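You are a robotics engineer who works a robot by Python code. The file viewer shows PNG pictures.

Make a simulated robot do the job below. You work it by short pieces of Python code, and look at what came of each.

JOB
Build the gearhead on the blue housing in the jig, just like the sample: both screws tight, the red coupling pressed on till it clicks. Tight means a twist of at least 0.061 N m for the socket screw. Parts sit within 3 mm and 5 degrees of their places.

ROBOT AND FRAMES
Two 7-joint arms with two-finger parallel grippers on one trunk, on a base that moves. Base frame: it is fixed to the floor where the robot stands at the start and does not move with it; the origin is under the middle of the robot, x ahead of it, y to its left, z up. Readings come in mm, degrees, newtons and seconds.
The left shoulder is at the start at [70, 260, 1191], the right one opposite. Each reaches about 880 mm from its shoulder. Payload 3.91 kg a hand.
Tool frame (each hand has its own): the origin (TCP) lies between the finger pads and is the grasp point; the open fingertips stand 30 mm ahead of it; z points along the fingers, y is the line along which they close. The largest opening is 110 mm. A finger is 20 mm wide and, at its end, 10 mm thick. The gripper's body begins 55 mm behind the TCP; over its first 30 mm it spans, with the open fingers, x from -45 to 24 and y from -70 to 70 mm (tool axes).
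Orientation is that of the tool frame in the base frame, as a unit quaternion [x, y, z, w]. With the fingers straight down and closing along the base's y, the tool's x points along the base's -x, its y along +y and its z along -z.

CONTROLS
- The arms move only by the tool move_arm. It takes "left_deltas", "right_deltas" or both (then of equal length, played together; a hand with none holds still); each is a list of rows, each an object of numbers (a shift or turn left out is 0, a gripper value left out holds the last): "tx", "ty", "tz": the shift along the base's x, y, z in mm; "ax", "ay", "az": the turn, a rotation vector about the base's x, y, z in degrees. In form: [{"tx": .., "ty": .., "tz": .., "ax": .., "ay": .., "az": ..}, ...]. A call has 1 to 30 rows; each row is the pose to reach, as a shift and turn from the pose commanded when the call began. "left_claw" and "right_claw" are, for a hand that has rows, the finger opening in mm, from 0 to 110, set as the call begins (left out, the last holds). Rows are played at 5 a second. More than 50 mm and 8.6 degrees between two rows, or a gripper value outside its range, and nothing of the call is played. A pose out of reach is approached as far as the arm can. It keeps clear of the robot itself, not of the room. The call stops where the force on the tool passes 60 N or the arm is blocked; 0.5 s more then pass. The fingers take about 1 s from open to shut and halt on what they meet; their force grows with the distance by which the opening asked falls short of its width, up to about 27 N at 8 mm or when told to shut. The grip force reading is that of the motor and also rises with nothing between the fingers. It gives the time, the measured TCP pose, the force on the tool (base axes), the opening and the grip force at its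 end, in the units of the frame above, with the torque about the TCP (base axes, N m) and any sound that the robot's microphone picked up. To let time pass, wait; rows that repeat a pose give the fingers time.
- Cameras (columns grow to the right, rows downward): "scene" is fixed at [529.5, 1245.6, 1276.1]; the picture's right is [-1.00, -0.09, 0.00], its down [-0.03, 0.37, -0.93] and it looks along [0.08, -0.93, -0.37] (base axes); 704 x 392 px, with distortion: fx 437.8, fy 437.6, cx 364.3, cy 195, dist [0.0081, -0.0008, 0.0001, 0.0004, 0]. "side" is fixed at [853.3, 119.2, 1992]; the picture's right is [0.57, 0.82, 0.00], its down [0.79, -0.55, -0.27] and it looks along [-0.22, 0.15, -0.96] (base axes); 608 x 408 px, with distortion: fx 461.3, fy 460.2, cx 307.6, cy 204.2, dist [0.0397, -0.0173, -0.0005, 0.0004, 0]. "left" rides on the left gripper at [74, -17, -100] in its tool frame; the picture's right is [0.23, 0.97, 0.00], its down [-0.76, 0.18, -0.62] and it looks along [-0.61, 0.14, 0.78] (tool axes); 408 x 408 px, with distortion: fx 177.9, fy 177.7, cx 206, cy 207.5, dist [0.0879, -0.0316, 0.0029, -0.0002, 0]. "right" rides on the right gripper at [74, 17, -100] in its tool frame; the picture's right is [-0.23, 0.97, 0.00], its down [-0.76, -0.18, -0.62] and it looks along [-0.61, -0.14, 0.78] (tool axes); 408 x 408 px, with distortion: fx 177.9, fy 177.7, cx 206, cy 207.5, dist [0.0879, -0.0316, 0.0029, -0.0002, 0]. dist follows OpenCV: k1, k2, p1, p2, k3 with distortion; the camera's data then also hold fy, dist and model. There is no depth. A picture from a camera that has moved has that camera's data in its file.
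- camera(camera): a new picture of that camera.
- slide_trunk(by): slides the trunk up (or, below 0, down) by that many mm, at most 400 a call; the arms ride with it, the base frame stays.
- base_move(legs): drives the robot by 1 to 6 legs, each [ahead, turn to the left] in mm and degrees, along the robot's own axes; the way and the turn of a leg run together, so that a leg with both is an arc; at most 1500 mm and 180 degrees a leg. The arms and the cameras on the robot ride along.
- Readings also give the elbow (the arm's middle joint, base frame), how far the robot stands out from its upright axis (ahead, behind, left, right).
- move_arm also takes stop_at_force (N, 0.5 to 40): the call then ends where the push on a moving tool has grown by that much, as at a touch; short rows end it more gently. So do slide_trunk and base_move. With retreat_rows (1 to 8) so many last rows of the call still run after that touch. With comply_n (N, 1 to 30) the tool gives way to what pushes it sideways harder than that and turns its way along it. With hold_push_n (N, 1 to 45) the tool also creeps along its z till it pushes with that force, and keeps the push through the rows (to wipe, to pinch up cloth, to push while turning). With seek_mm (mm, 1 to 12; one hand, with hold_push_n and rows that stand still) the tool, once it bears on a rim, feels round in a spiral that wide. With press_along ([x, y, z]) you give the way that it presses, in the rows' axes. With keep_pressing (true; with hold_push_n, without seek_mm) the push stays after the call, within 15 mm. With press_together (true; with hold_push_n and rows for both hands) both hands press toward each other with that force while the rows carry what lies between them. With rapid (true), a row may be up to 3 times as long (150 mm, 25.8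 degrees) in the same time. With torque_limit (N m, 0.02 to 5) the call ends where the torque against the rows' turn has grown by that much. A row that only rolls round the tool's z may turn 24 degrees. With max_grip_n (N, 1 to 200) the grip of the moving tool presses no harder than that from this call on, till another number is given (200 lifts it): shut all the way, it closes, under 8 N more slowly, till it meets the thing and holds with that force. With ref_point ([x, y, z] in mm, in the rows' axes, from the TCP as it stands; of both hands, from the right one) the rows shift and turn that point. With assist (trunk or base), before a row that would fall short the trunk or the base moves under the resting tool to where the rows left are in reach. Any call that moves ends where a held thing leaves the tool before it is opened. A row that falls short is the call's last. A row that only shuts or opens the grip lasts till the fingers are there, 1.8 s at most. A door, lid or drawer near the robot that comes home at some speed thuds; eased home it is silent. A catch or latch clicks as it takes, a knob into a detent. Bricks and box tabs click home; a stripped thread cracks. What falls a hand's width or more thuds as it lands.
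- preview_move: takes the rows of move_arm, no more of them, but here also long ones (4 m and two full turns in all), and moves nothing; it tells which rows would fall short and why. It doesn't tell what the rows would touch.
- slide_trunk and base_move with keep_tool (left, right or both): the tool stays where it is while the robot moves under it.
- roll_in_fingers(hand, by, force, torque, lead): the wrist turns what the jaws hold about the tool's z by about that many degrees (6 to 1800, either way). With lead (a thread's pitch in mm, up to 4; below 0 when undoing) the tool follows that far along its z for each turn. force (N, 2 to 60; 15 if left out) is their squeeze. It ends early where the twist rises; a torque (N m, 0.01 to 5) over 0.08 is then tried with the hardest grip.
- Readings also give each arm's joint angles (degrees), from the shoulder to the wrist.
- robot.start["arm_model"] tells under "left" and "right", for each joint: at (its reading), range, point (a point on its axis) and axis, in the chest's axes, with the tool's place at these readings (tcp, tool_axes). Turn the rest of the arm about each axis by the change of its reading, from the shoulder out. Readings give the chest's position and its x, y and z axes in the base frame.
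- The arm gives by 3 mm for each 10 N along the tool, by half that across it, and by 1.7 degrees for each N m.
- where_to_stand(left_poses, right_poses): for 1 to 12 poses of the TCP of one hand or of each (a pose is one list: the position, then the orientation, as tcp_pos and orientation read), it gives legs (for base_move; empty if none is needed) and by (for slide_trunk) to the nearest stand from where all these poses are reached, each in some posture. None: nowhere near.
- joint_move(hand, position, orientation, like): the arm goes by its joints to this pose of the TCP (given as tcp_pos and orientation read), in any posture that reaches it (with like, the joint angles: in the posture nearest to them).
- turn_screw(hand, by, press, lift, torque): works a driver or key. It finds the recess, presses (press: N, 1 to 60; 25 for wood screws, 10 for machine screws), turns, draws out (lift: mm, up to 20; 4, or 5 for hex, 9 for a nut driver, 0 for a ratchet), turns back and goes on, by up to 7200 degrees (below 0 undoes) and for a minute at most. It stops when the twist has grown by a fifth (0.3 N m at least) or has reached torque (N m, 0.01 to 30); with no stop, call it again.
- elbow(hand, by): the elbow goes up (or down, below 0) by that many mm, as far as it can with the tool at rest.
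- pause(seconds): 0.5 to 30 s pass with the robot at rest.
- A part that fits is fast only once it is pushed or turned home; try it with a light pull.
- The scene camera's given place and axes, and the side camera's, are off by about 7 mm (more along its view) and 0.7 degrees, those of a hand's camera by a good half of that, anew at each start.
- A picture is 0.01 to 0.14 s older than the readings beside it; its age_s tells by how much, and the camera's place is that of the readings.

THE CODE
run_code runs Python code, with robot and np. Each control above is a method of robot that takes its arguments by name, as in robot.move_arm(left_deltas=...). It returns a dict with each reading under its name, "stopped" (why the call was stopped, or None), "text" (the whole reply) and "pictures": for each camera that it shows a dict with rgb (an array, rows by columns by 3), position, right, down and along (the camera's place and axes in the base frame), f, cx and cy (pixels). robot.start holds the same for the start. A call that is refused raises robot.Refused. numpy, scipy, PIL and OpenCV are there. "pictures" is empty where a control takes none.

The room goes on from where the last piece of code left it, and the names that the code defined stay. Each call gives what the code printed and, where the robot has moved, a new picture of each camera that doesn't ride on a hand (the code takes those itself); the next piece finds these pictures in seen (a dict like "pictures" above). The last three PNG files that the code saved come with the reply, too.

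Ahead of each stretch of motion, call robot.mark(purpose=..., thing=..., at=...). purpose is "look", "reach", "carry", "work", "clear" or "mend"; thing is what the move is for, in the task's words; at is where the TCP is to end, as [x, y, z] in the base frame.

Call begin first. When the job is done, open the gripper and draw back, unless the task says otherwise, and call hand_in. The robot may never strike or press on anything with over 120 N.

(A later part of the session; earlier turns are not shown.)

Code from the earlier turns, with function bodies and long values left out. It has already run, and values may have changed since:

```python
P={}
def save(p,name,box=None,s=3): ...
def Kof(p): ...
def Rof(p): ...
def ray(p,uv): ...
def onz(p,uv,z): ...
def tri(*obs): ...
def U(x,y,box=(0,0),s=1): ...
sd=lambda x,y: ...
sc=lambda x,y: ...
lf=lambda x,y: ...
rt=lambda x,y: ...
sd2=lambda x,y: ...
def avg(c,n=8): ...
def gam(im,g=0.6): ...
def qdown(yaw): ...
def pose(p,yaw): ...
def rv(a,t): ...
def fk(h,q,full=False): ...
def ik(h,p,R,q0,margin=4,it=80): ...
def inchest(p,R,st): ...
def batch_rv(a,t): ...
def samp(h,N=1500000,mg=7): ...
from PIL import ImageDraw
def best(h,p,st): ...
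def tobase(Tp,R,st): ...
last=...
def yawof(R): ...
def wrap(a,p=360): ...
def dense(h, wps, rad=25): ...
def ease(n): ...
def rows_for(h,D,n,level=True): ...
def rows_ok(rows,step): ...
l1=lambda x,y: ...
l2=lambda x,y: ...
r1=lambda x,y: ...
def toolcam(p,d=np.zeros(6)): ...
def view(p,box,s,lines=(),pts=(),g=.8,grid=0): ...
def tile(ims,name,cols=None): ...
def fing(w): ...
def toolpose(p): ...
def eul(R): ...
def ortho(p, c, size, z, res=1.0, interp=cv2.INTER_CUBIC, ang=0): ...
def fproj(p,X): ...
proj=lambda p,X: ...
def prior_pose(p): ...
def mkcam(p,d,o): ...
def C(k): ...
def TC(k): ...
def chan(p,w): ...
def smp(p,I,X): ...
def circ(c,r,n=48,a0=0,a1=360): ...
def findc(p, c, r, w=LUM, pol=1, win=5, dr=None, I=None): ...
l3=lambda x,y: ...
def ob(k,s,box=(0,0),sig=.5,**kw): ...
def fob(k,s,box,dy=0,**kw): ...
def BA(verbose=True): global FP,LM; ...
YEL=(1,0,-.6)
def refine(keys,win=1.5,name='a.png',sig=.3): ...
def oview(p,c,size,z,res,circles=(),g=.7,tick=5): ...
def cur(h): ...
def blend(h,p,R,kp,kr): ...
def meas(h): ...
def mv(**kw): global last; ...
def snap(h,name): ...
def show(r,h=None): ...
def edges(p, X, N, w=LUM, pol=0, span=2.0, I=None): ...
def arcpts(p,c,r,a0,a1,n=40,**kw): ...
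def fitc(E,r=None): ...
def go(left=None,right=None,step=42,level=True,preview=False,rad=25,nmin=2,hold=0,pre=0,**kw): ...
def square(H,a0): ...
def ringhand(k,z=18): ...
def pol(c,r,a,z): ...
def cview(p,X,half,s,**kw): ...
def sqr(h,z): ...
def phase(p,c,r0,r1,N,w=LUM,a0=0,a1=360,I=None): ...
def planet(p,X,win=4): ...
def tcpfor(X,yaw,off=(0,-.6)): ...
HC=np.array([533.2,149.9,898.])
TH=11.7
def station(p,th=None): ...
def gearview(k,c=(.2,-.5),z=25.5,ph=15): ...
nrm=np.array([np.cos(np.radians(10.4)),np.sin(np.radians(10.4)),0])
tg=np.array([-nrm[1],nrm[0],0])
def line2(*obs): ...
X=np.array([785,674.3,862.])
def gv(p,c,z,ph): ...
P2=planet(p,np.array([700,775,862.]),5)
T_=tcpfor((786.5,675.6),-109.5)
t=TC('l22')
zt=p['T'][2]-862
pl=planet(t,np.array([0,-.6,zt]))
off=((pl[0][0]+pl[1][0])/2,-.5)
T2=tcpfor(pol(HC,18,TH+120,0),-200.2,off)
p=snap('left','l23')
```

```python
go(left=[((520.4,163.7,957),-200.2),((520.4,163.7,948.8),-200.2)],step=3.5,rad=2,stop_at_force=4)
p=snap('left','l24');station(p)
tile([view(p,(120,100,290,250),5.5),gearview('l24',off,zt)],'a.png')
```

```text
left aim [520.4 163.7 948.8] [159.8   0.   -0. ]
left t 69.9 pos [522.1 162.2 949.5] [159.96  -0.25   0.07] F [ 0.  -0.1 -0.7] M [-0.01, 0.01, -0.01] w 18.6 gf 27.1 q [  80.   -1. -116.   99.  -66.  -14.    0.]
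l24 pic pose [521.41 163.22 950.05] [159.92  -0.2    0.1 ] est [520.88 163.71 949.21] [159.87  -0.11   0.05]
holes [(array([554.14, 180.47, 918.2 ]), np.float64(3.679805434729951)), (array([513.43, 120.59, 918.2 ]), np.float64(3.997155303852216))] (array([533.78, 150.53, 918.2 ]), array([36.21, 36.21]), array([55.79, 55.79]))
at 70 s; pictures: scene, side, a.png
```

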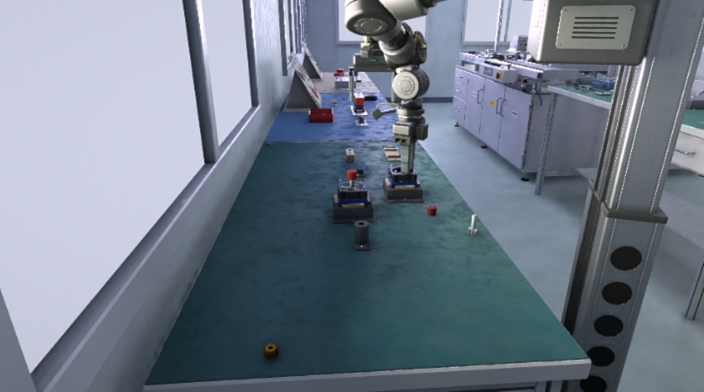

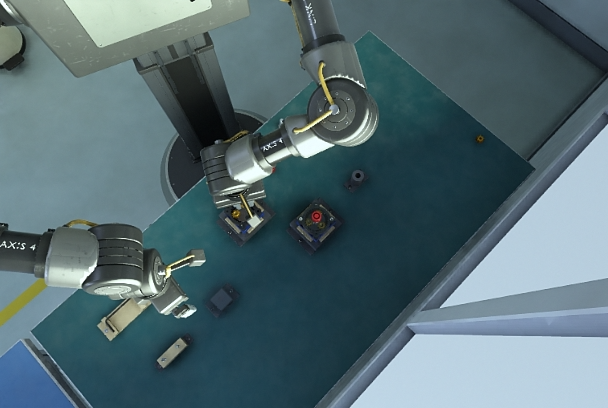

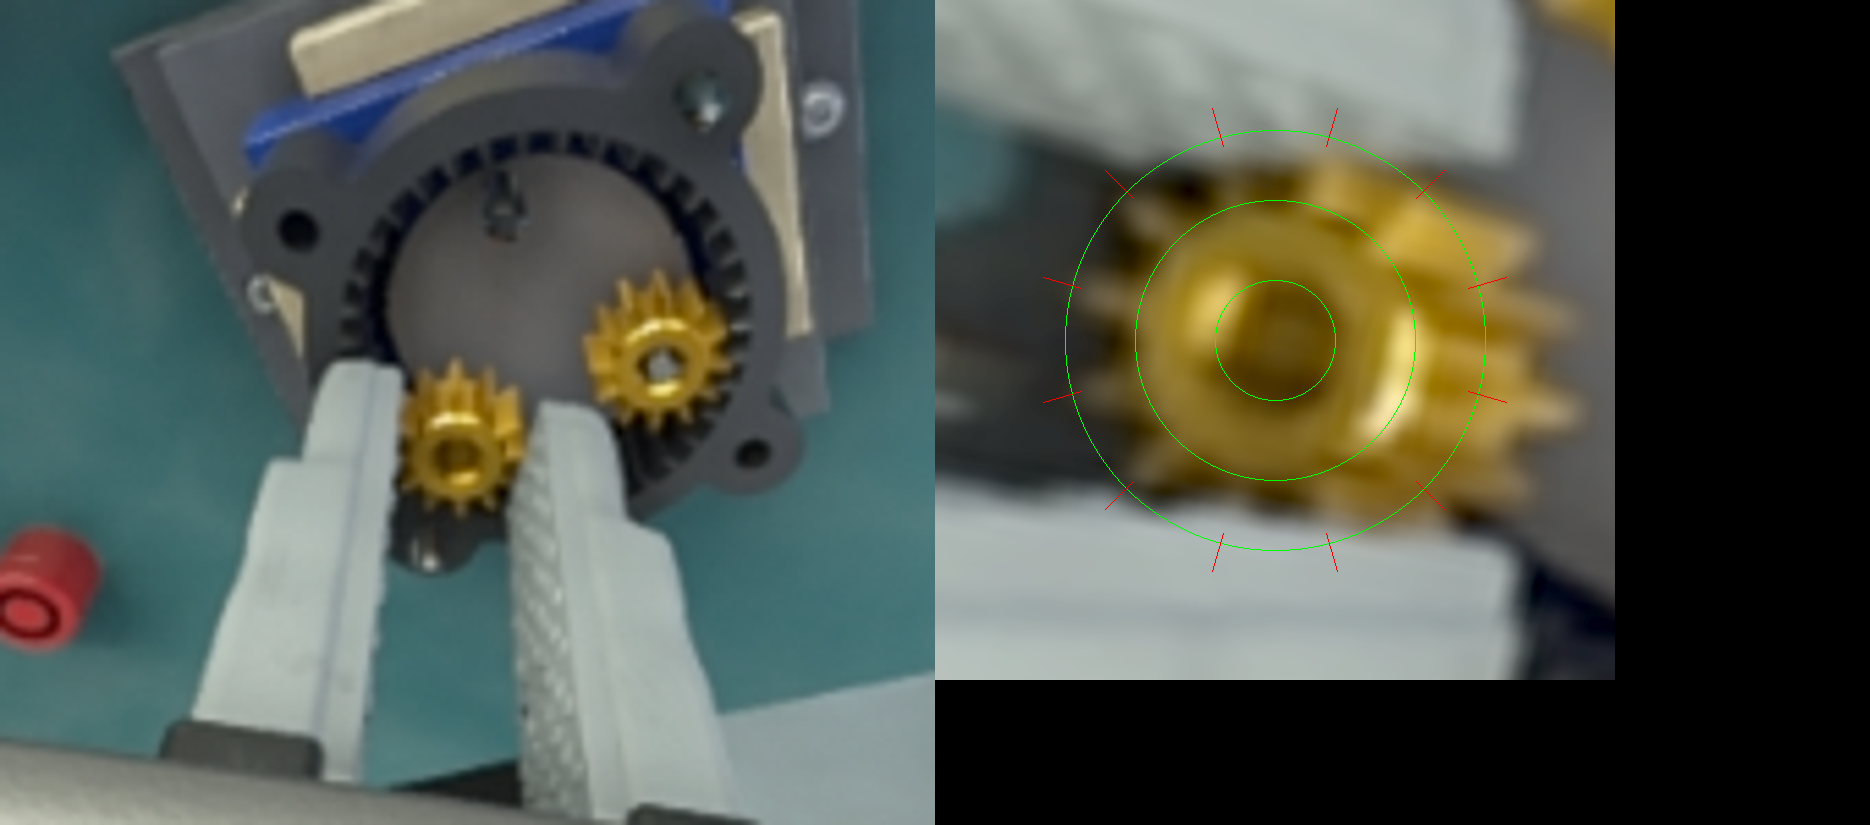

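```python
x,y,z=cur('left')[0]
robot.mark(purpose='clear',thing='planet gear',at=[float(x),float(y),float(z+3)])
mv(left_deltas=[{'tz':0.},{'tz':.5}],left_claw=36)
p=snap('left','l25');station(p)
X=np.array([702.2,775.9,862.])
robot.mark(purpose='reach',thing='planet gear',at=[702,776,887])
go(left=[((x,y,982),-199),((570,400,990),-160),((*X[:2],950),-117),((*X[:2],905),-117)],rad=35)
q=snap('left','l26');pl=planet(q,X);print(pl)
tile([oview(p,HC,100,916.5,.14,[(pol(HC,18,TH+a,0),2.5) for a in (0,120,240)],.55),gv(q,pl[1],862,pl[4][0])],'a.png')
```

```text
left aim [520.88 163.71 949.71] [159.87  -0.11   0.05]
left t 71.1 pos [520.8 162.2 950.9] [159.96  -0.25   0.07] F [-0.6 -0.2  0. ] M [-0.01, -0.01, -0.03] w 35.9 gf 0.0 q [  80.   -1. -116.   99.  -66.  -14.    0.]
l25 pic pose [521.77 162.99 950.59] [159.92  -0.17   0.08] est [521.08 163.64 950.08] [159.9   -0.16   0.06]
holes [(array([553.77, 180.77, 918.2 ]), np.float64(3.6538236330468887)), (array([513.09, 120.68, 918.2 ]), np.float64(3.9480727842441437))] (array([533.43, 150.73, 918.2 ]), array([36.28, 36.28]), array([55.9, 55.9]))
left aim [702.2 775.9 905. ] [-117.    0.   -0.]
left t 75.7 pos [702.4 776.9 904.2] [-117.33    0.     -0.  ] F [-0.2 -0.4  0.4] M [0.0, 0.01, 0.02] w 35.9 gf 0.0 q [  72.   58. -119.   52.  -48.   17.  -13.]
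l26 pic pose [701.58 774.51 904.68] [-117.39   -0.13   -0.09] est [702.02 776.19 904.56] [-117.23   -0.04   -0.03]
(array([702.06, 776.92, 862.  ]), array([701.78, 776.84, 862.  ]), np.float64(5.4), np.float64(5.0), array([-11.54,  10.34]))
at 76 s; pictures: scene, side, a.png
```

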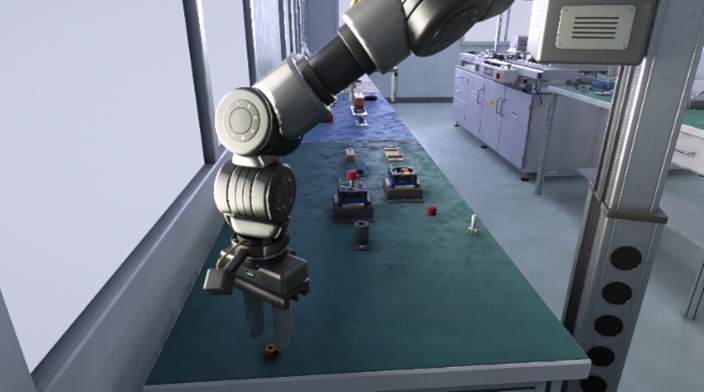

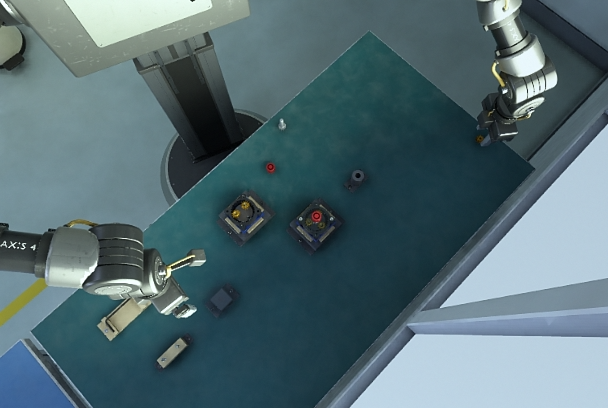

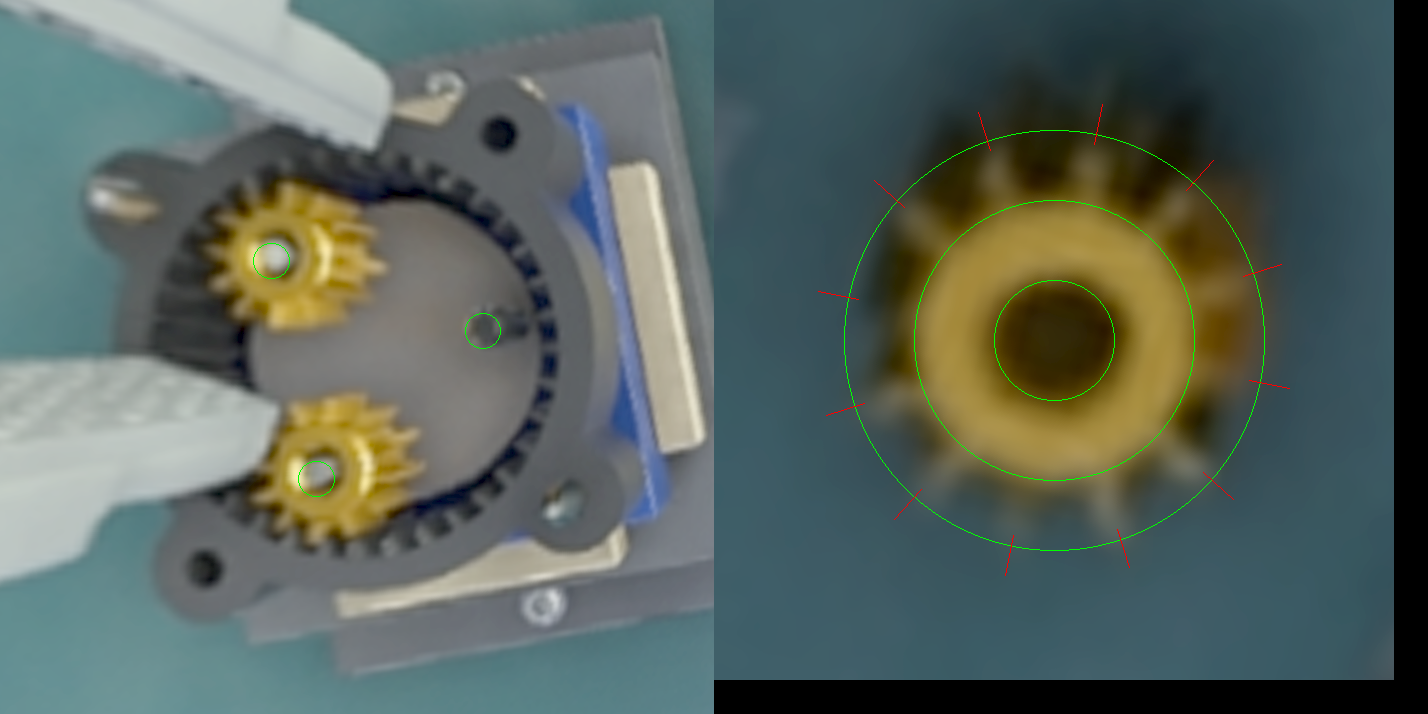

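```python
T_=tcpfor((701.9,776.9),-116.6)
go(left=[((*T_,887.3),-116.6)],step=10)
mv(left_deltas=[{'tz':0.}]*2,left_claw=0)
p=snap('left','l27');t=TC('l27');zt=p['T'][2]-862
pl=planet(t,np.array([0,-.6,zt]));print(pl);off=((pl[0][0]+pl[1][0])/2,-.55)
assert 18.3<last['left_grip_width']<20 and abs(off[0])<2
T2=tcpfor(pol(HC,18,TH,0),-200.2,off)
robot.mark(purpose='carry',thing='planet gear',at=[float(T2[0]),float(T2[1]),949])
go(left=[((701,774,930),-117),((590,430,990),-160),((*T2,982),-200.2),((*T2,961),-200.2)],rad=35)
p=snap('left','l28');station(p)
tile([gearview('l27',off,zt),gearview('l28',off,zt)],'b.png')
tile([view(p,(120,100,290,250),5.5),oview(p,HC,100,916.5,.12,[(pol(HC,18,TH+a,0),2.5) for a in (0,120,240)],.55)],'a.png')
```

```text
left aim [702.44 776.63 887.3 ] [-116.6    0.    -0. ]
left t 76.5 pos [701.9 776.2 887.2] [-116.24    0.04   -0.16] F [ 0.2 -0.9 -0.7] M [0.0, 0.0, 0.0] w 35.9 gf 0.0 q [  69.   55. -118.   48.  -46.   19.  -13.]
left aim [702.33 776.55 887.28] [-116.49    0.01   -0.05]
left t 77.5 pos [701.6 775.9 886.9] [-116.5    -0.06   -0.1 ] F [-0.2  0.1 -0.4] M [0.01, -0.01, 0.03] w 18.9 gf 27.3 q [  69.   55. -118.   48.  -46.   19.  -13.]
   >> left_mean force: [0.45, -0.04, 0.26]
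   >> right_mean force: [0.11, 0.06, 0.01]
l27 pic pose [701.84 774.56 886.69] [-116.37   -0.16   -0.11] est [702.02 776.22 886.99] [-116.46   -0.05   -0.08]
(array([-0.46, -0.48, 24.99]), array([-0.47, -0.54, 24.99]), np.float64(4.8), np.float64(4.6), array([-14.86,  10.99]))
left aim [551.07 152.87 961.  ] [159.8   0.   -0. ]
left t 82.0 pos [550.7 153.  961.7] [160.08   0.29  -0.3 ] F [ 0.4 -0.7  1.1] M [-0.01, 0.0, -0.01] w 18.9 gf 27.7 q [  82.   -1. -115.   94.  -66.  -10.   -4.]
l28 pic pose [549.87 152.07 961.98] [160.04   0.1   -0.29] est [550.52 153.04 961.48] [159.97   0.13  -0.19]
holes [(array([554.66, 180.28, 918.2 ]), np.float64(3.503493869892106)), (array([515.07, 117.57, 918.2 ]), np.float64(2.6953629496572624))] (array([534.86, 148.93, 918.2 ]), array([37.08, 37.08]), array([57.74, 57.74]))
at 82 s; pictures: scene, side, b.png, a.png
```

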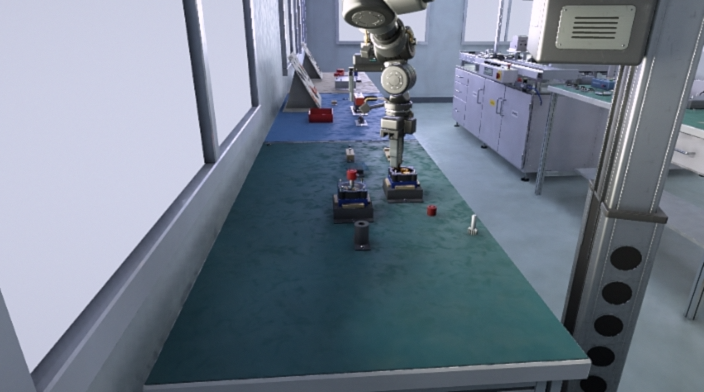

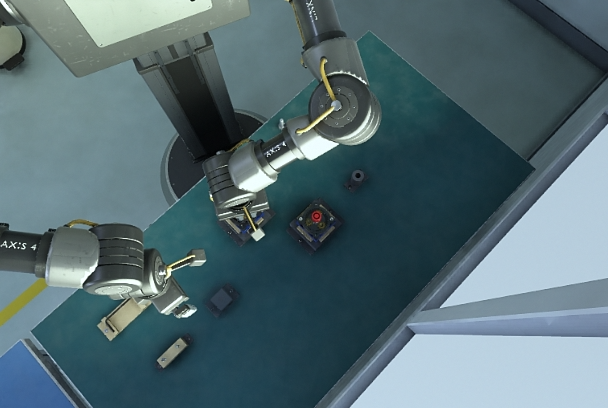

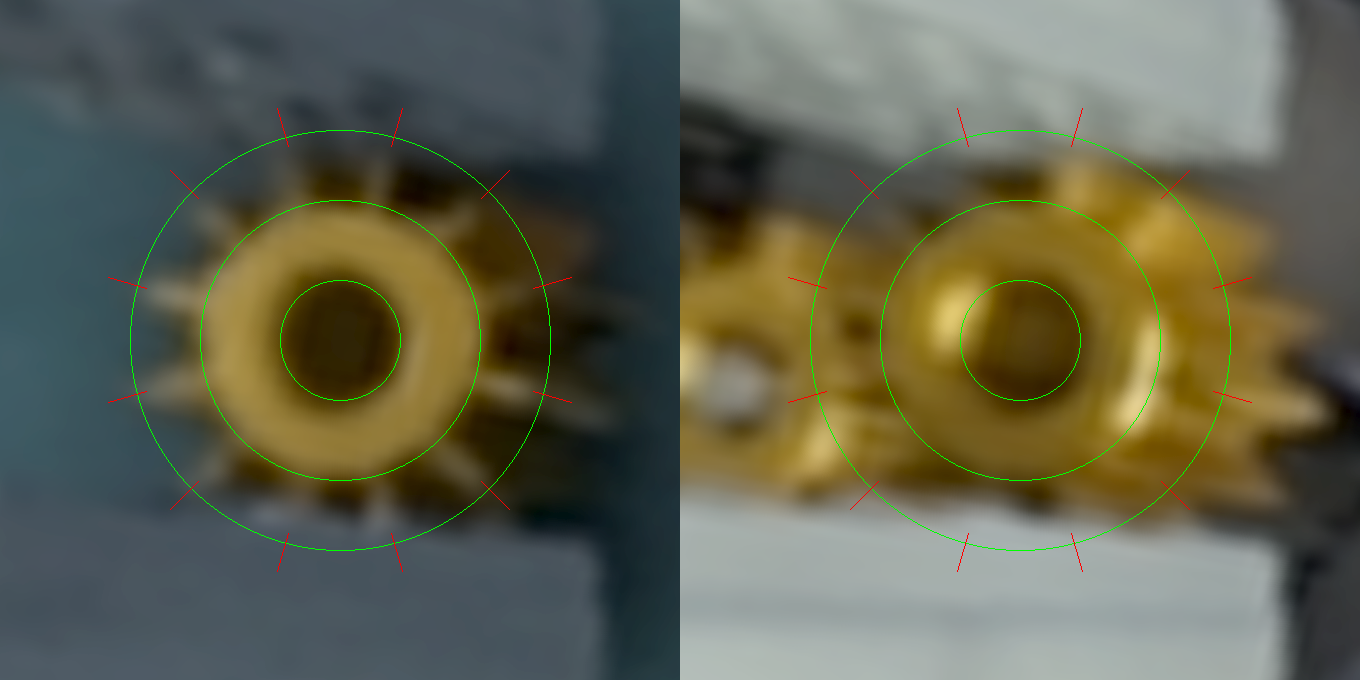

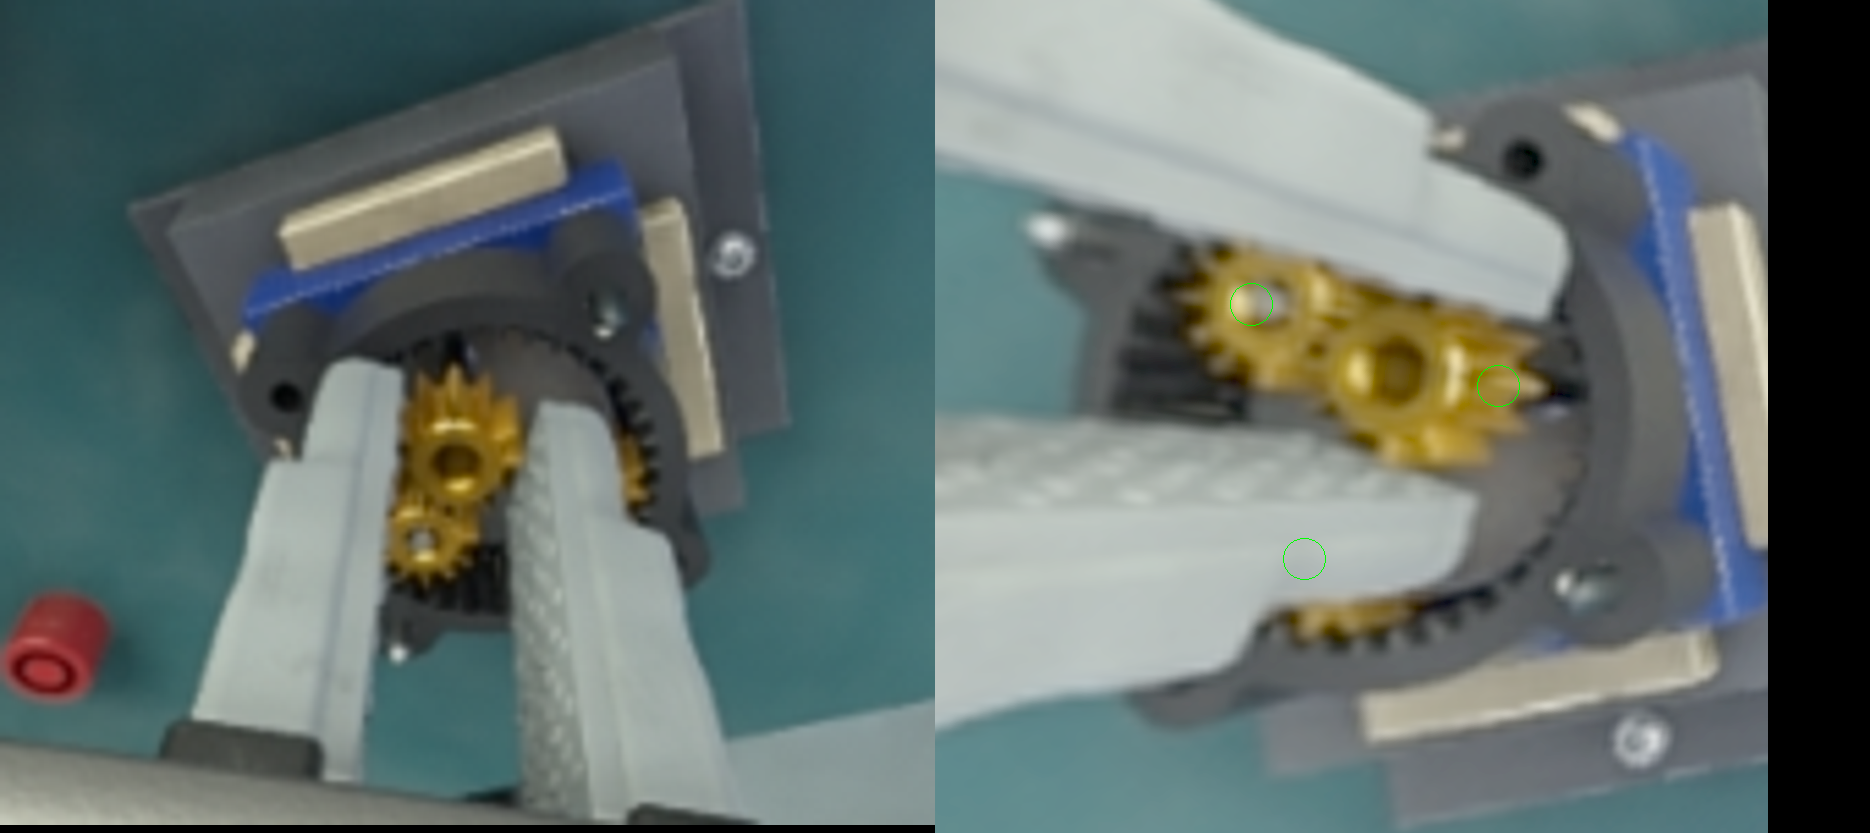

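```python
go(left=[((551.2,153.1,957),-200.2),((551.2,153.1,948.8),-200.2)],step=3.5,rad=2,stop_at_force=4)
p=snap('left','l29');station(p)
pl=planet(TC('l29'),np.array([*off,zt]));print(pl)
if not last['stopped'] and abs(last['left_ft_force'][2])<2.5 and abs(pl[0][0]-off[0])<1:
    x,y,z=cur('left')[0]
    robot.mark(purpose='clear',thing='planet gear',at=[float(x),float(y),float(z+1)])
    mv(left_deltas=[{'tz':0.},{'tz':.5}],left_claw=36)
    p=snap('left','l30');station(p)
s3=avg('scene',2)
tile([oview(p,HC,100,916.5,.14,[(pol(HC,18,TH+a,0),2.5) for a in (0,120,240)],.55),view(s3,(320,140,500,260),5)],'a.png')
SUN=np.array([372,369,862.])
tile([oview(C(k),SUN,70,862,.16) for k in ('l0','l2','l6','l9','l10','r0','r1')]+[view(s3,(458,208,488,238),14)],'b.png',4)
```

```text
left aim [551.2 153.1 948.8] [159.8   0.   -0. ]
left t 83.7 pos [552.4 152.8 955. ] [159.61   0.19   0.27] F [-0.2 -1.   0.1] M [0.0, 0.05, -0.02] w 18.9 gf 27.3 q [  81.   -2. -115.   93.  -66.  -10.   -6.]
   >> stopped in row 6 (left hand): the force on the tool changed by as much as was asked; the commanded pose now lies on the row's line, as far along as the tool got
STOPPED stopped in row 6 (left hand): the force on the tool changed by as much as was asked; the commanded pose now lies on the row's line, as far along as the tool got
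l29 pic pose [553.21 151.65 954.26] [159.53   0.18   0.11] est [552.58 152.81 954.72] [159.58   0.18   0.22]
holes [(array([553.65, 179.54, 918.2 ]), np.float64(4.31936279582629)), (array([513.02, 117.56, 918.2 ]), np.float64(3.0141189160409905))] (array([533.33, 148.55, 918.2 ]), array([37.06, 37.06]), array([56.75, 56.75]))
(array([ 0.07, -0.76, 24.99]), array([-0.13, -0.59, 24.99]), np.float64(4.4), np.float64(2.7), array([13.81,  4.45]))
noise 0.39911209512213974
at 84 s; pictures: scene, side, a.png, b.png
```

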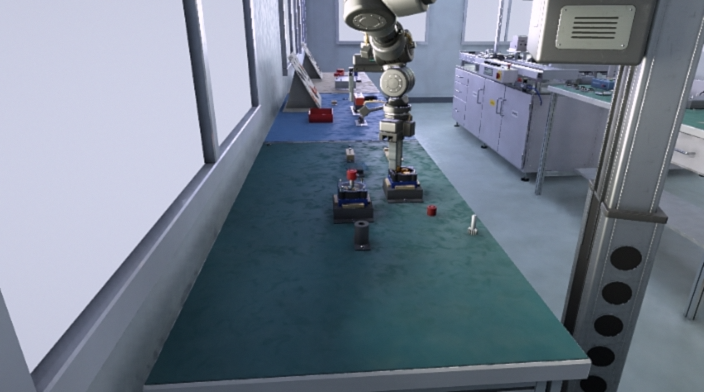

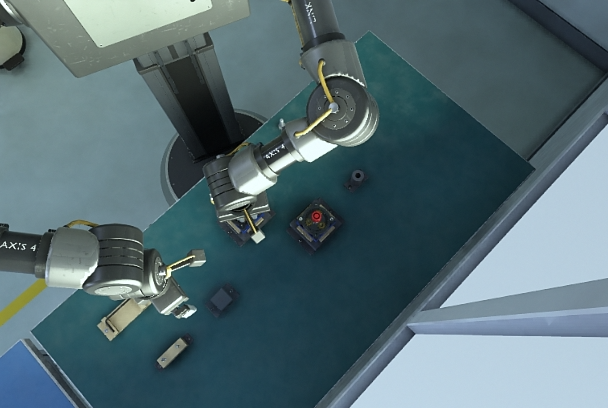

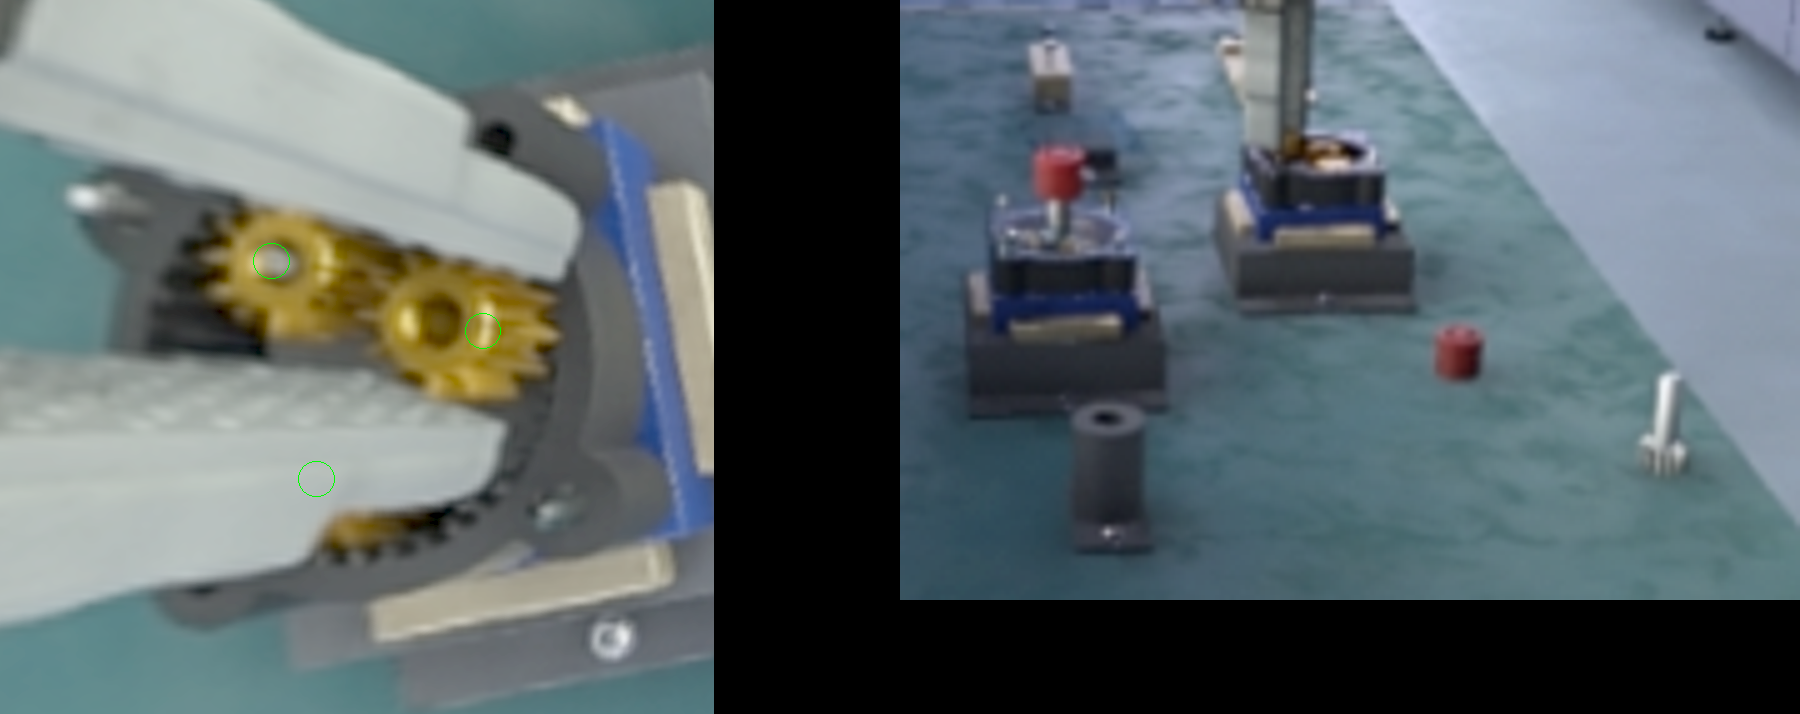

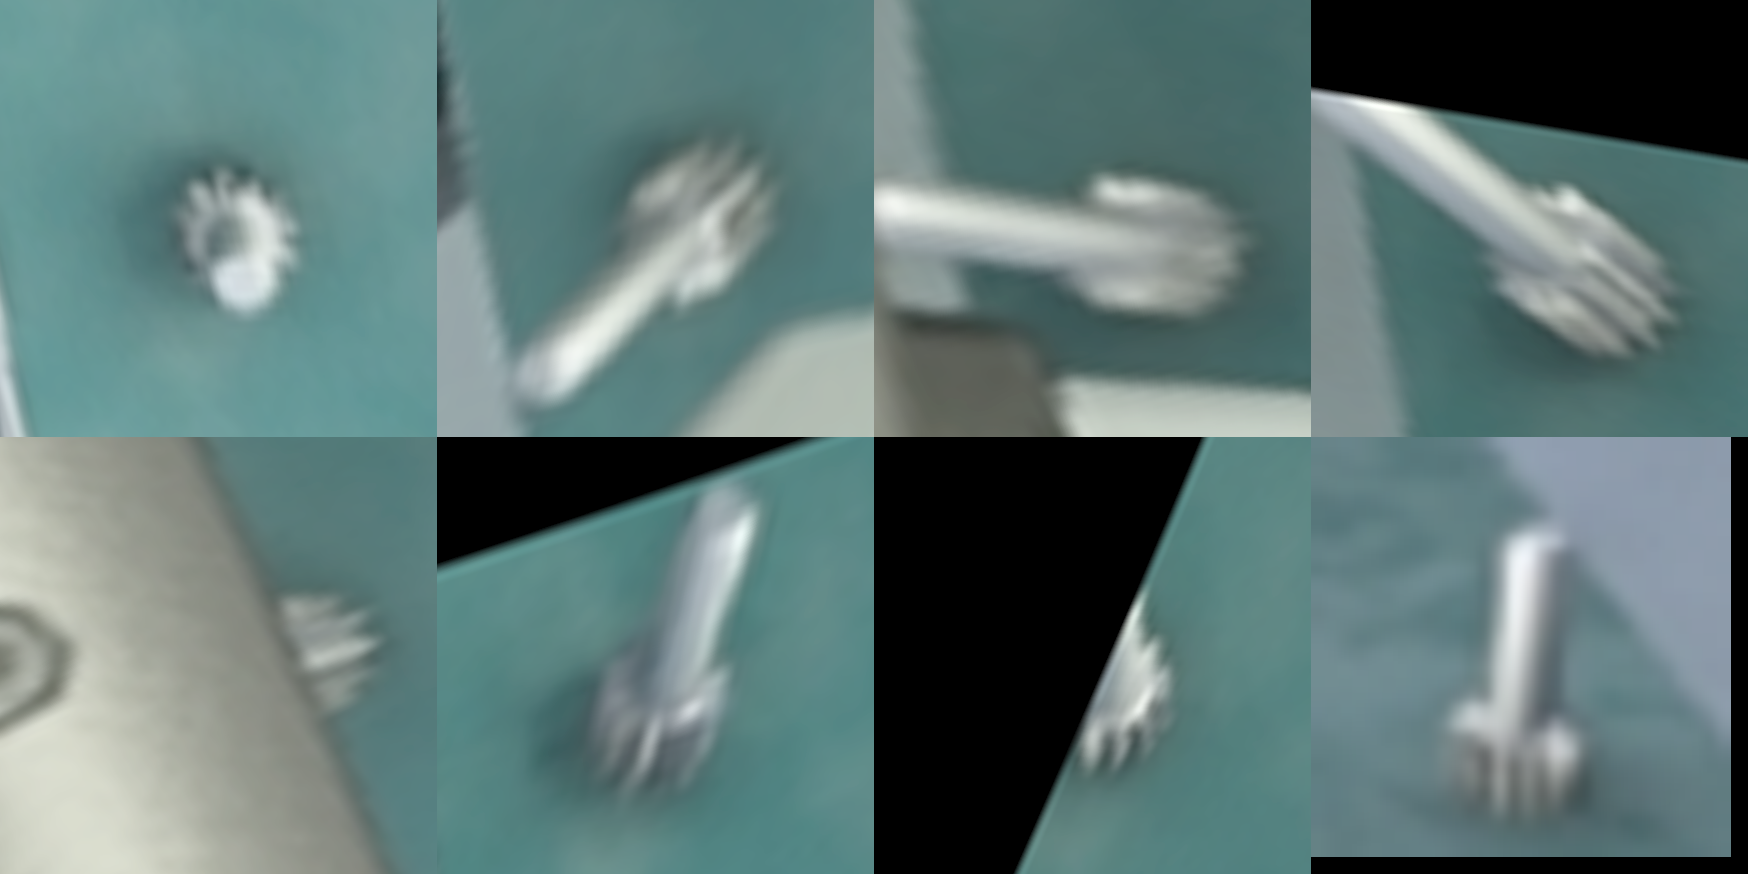

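```python
robot.mark(purpose='carry',thing='planet gear',at=[551,152.8,949])
go(left=[((551.0,152.7,955.4),-200.3),((551.0,152.7,948.8),-200.3)],step=2,rad=.5,stop_at_force=4)
p=snap('left','l29b');station(p)
pl=planet(TC('l29b'),np.array([*off,zt]));print(pl)
if cur('left')[0][2]<950.5 and abs(last['left_ft_force'][2])<2.5 and abs(pl[0][0]-off[0])<1.2:
    x,y,z=cur('left')[0]
    robot.mark(purpose='clear',thing='planet gear',at=[float(x),float(y),float(z+1)])
    mv(left_deltas=[{'tz':0.},{'tz':.5}],left_claw=36)
    p=snap('left','l30');station(p)
tile([oview(p,HC,100,916.5,.12,[(pol(HC,18,TH+a,0),2.5) for a in (0,120,240)],.55),gearview('l29b',off,zt)],'a.png')
```

```text
left aim [551.  152.7 948.8] [159.7   0.   -0. ]
left t 85.5 pos [551.1 153.5 949.3] [159.61  -0.23  -0.04] F [ 0.5  0.  -0.3] M [0.01, 0.0, -0.02] w 18.9 gf 27.3 q [  81.   -1. -116.   93.  -65.  -11.   -6.]
l29b pic pose [551.72 153.25 949.05] [159.56  -0.23  -0.26] est [551.17 153.34 948.89] [159.64  -0.12  -0.09]
holes [(array([553.95, 179.31, 918.2 ]), np.float64(4.096659193193747)), (array([513.73, 118.57, 918.2 ]), np.float64(4.231662000374256))] (array([533.84, 148.94, 918.2 ]), array([36.43, 36.43]), array([56.48, 56.48]))
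(array([ 0.08, -0.76, 24.99]), array([-0.17, -0.56, 24.99]), np.float64(4.3), np.float64(2.9), array([13.74,  5.63]))
left aim [551.17 153.34 949.39] [159.64  -0.12  -0.09]
left t 86.5 pos [550.3 151.9 949.3] [159.61  -0.23  -0.04] F [0.9 0.6 0. ] M [0.01, 0.0, 0.03] w 35.6 gf 0.0 q [  81.   -2. -116.   93.  -65.  -11.   -6.]
l30 pic pose [550.8  152.79 949.22] [159.59  -0.28  -0.11] est [550.88 153.33 949.26] [159.62  -0.19  -0.08]
holes [(array([553.36, 180.08, 918.2 ]), np.float64(0.9960673021565775)), (array([514.7 , 118.39, 918.2 ]), np.float64(0.30202106234230874))] (array([534.03, 149.23, 918.2 ]), array([36.4, 36.4]), array([57.93, 57.93]))
at 87 s; pictures: scene, side, a.png
```

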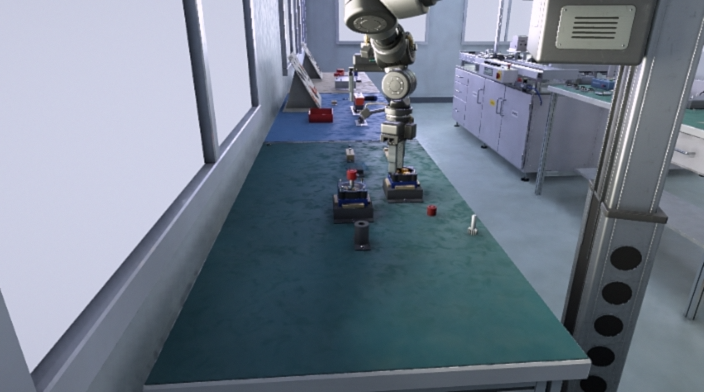

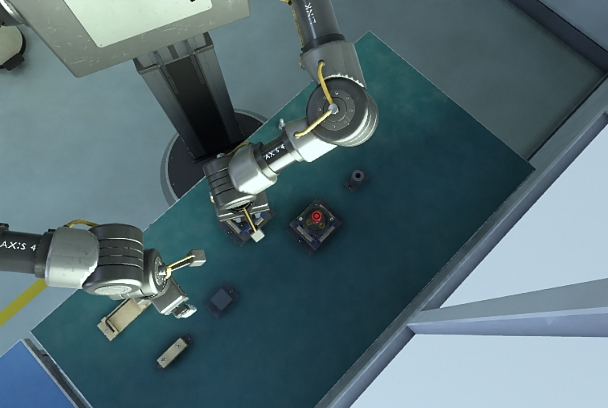

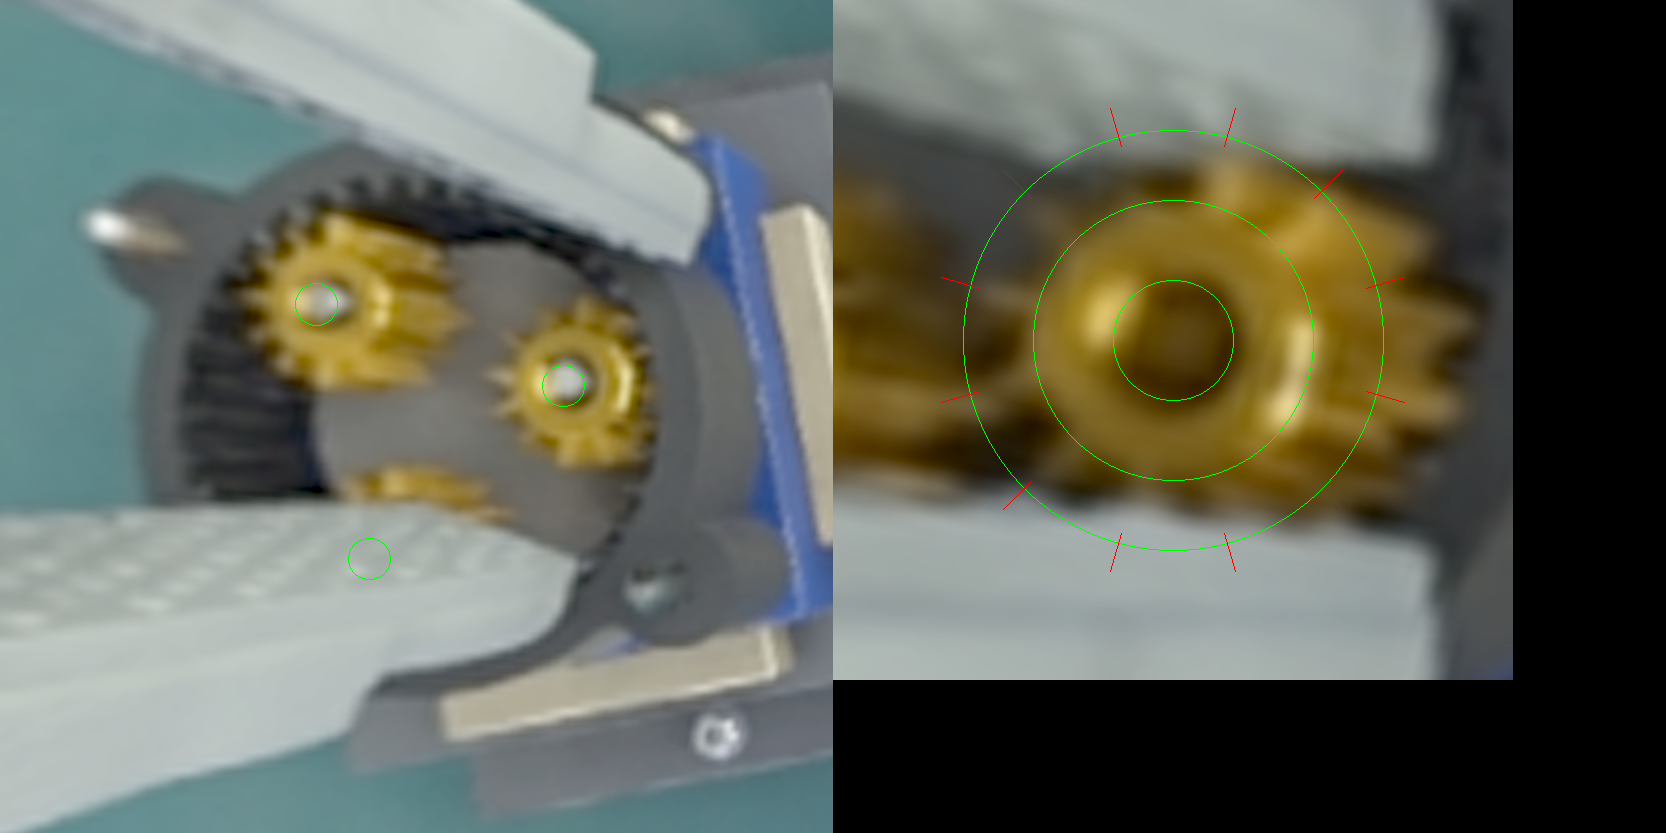

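```python
p=C('l30');print([np.round(phase(p,pol(HC+[.3,.3,0],18,TH+a,916),7.8,9.5,12,YEL),1) for a in (0,120)])
SUN=np.array([374.7,365.8,862.])
print('top',tri((C('l0'),proj(C('l0'),[372+(244-218.5)*.16,369-(286-218.5)*.16,862])[0]),(C('l2'),proj(C('l2'),[372+(547-437-218.5)*.16,369-(378-218.5)*.16,862])[0])))
x,y,z=cur('left')[0]
robot.mark(purpose='reach',thing='sun gear',at=[374.7,365.8,903])
go(left=[((x,y,982),-200),((*SUN[:2],975),-190),((*SUN[:2],935),-190)],rad=25,left_claw=32)
q=snap('left','l31')
tile([view(q,(120,100,290,250),5),oview(q,SUN,44,862,.06,[(SUN,5),(SUN,10.3)])],'a.png')
```

```text
[array([-6.4,  5.5]), array([-5.2,  4.4])]
top (array([375.23, 364.14, 892.97]), array([0.04, 0.04]))
left aim [374.7 365.8 935. ] [170.   0.  -0.]
left t 89.3 pos [374.6 366.  933.5] [170.13  -0.23  -0.02] F [-0.6  0.6  0. ] M [0.03, -0.03, 0.03] w 31.7 gf 0.1 q [  74.    8. -138.  139.  -66.  -48.   38.]
l31 pic pose [374.2  365.43 934.88] [170.04  -0.25  -0.07] est [374.46 366.12 934.38] [170.06  -0.15  -0.03]
at 89 s; pictures: scene, side, a.png
```

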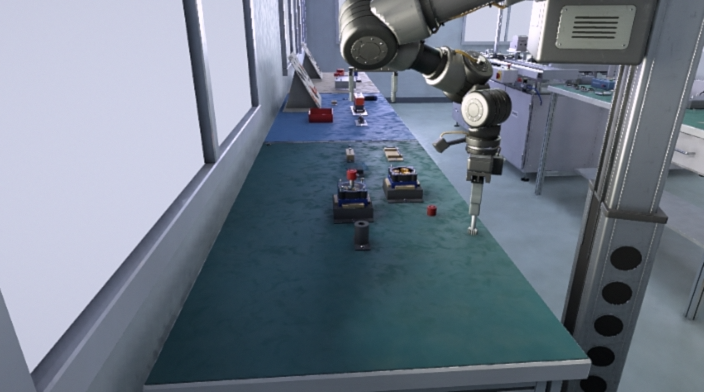

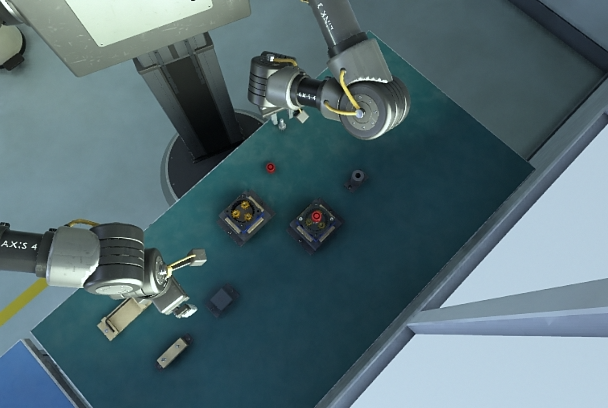

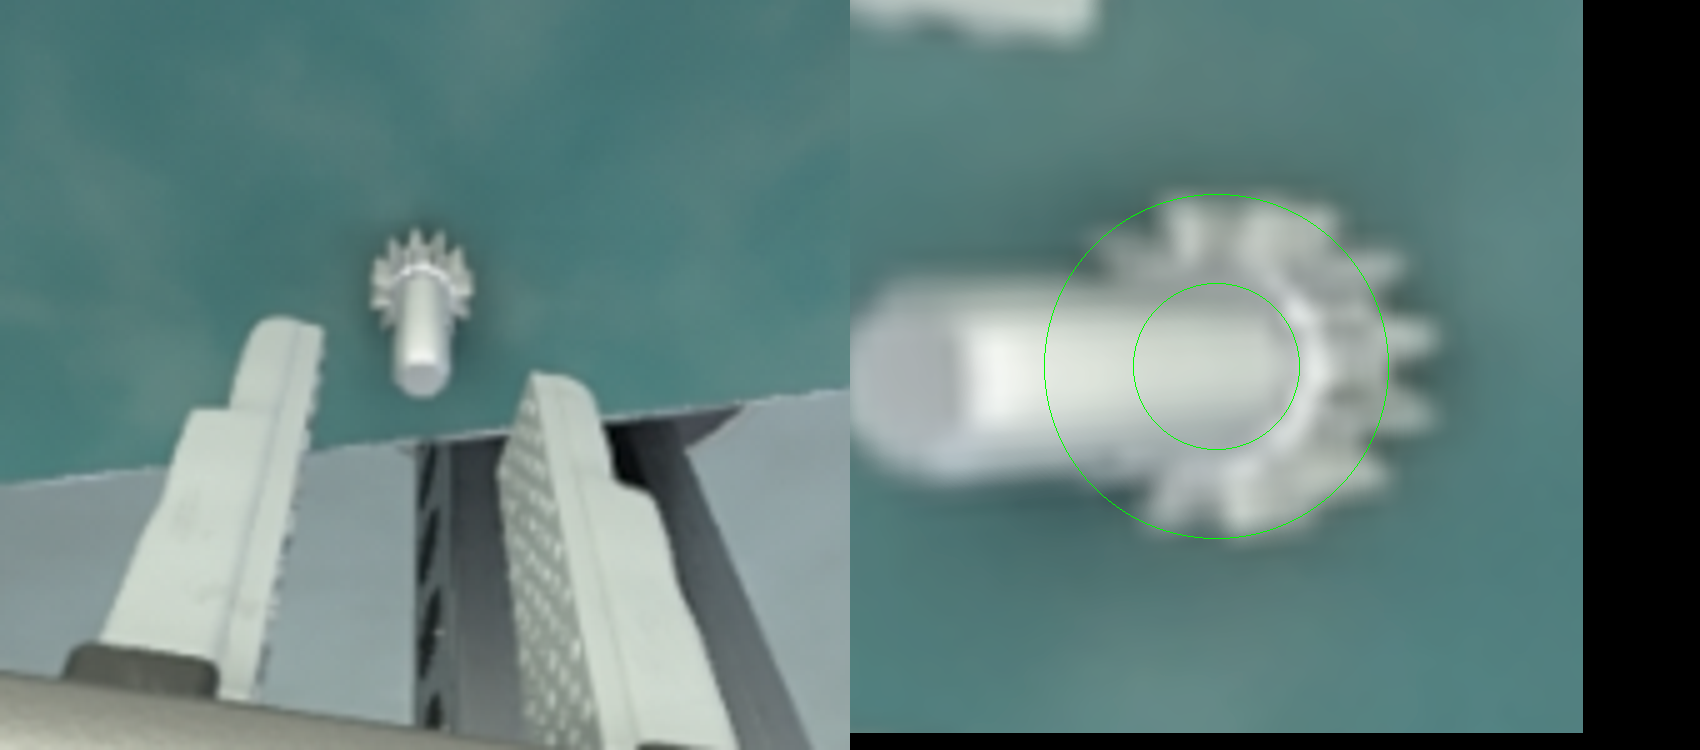

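```python
T_=tcpfor((374.3,365.7),-190)
go(left=[((*T_,902),-190)],step=14)
mv(left_deltas=[{'tz':0.}]*2,left_claw=0)
p=snap('left','l32');zs=p['T'][2]-862
assert 8<last['left_grip_width']<11.5
T2=tcpfor(HC,-188.5)
robot.mark(purpose='carry',thing='sun gear',at=[float(T2[0]),float(T2[1]),956])
go(left=[((*T_,950),-190),((430,290,998),-189.5),((*T2,995),-188.5),((*T2,977),-188.5)],rad=25,hold=1)
p=snap('left','l33');station(p)
def gear3d(c,z0,z1,ph,r=10.2): return [[pol(c,r,ph+a,z0),pol(c,r,ph+a,z1)] for a in range(-120,120,30)]
c=(0,-.6)
tile([view(TC(k),(170,140,240,230),9,gear3d(c,zs,zs+12,-10-13.5)+[circ((*c,zs-33.2),4.2)]) for k in ('l32','l33')],'b.png')
tile([view(p,(120,100,290,250),5.5),oview(p,HC,100,916.5,.12,[(pol(HC,18,TH+a,0),2.5) for a in (0,120,240)],.55)],'a.png')
```

```text
left aim [374.2  365.11 902.  ] [170.   0.  -0.]
left t 90.4 pos [375.6 365.5 902.1] [170.13   0.01  -0.11] F [0.8 0.2 0.9] M [-0.01, -0.06, -0.02] w 31.7 gf 0.1 q [  67.   14. -133.  132.  -66.  -49.   27.]
left aim [374.48 365.19 902.02] [170.04   0.    -0.03]
left t 91.3 pos [374.1 364.8 902.5] [170.13   0.12  -0.1 ] F [-0.4 -0.3  1.6] M [-0.01, 0.05, 0.0] w 8.6 gf 26.7 q [  67.   14. -134.  133.  -66.  -49.   27.]
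   >> left_mean force: [-0.5, 0.27, 1.4]
   >> right_mean force: [0.0, -0.05, -0.12]
l32 pic pose [373.6  364.69 901.84] [170.1    0.11   0.01] est [374.1  365.34 901.97] [170.08   0.06  -0.04]
left aim [533.11 149.31 977.  ] [171.5   0.   -0. ]
left t 94.1 pos [532.7 149.5 977.6] [171.51   0.23   0.02] F [-0.1 -0.2 -0.6] M [-0.01, 0.02, 0.06] w 8.6 gf 26.9 q [  85.   -3. -117.   99.  -64.   -8.   13.]
l33 pic pose [531.62 148.94 977.26] [171.54   0.28   0.04] est [532.46 149.62 977.23] [171.52   0.16   0.02]
holes [(array([554.28, 180.4 , 918.2 ]), np.float64(3.6481442715542323)), (array([513.14, 119.92, 918.2 ]), np.float64(3.59793049117942))] (array([533.71, 150.16, 918.2 ]), array([36.58, 36.58]), array([55.78, 55.78]))
at 94 s; pictures: scene, side, b.png, a.png
```

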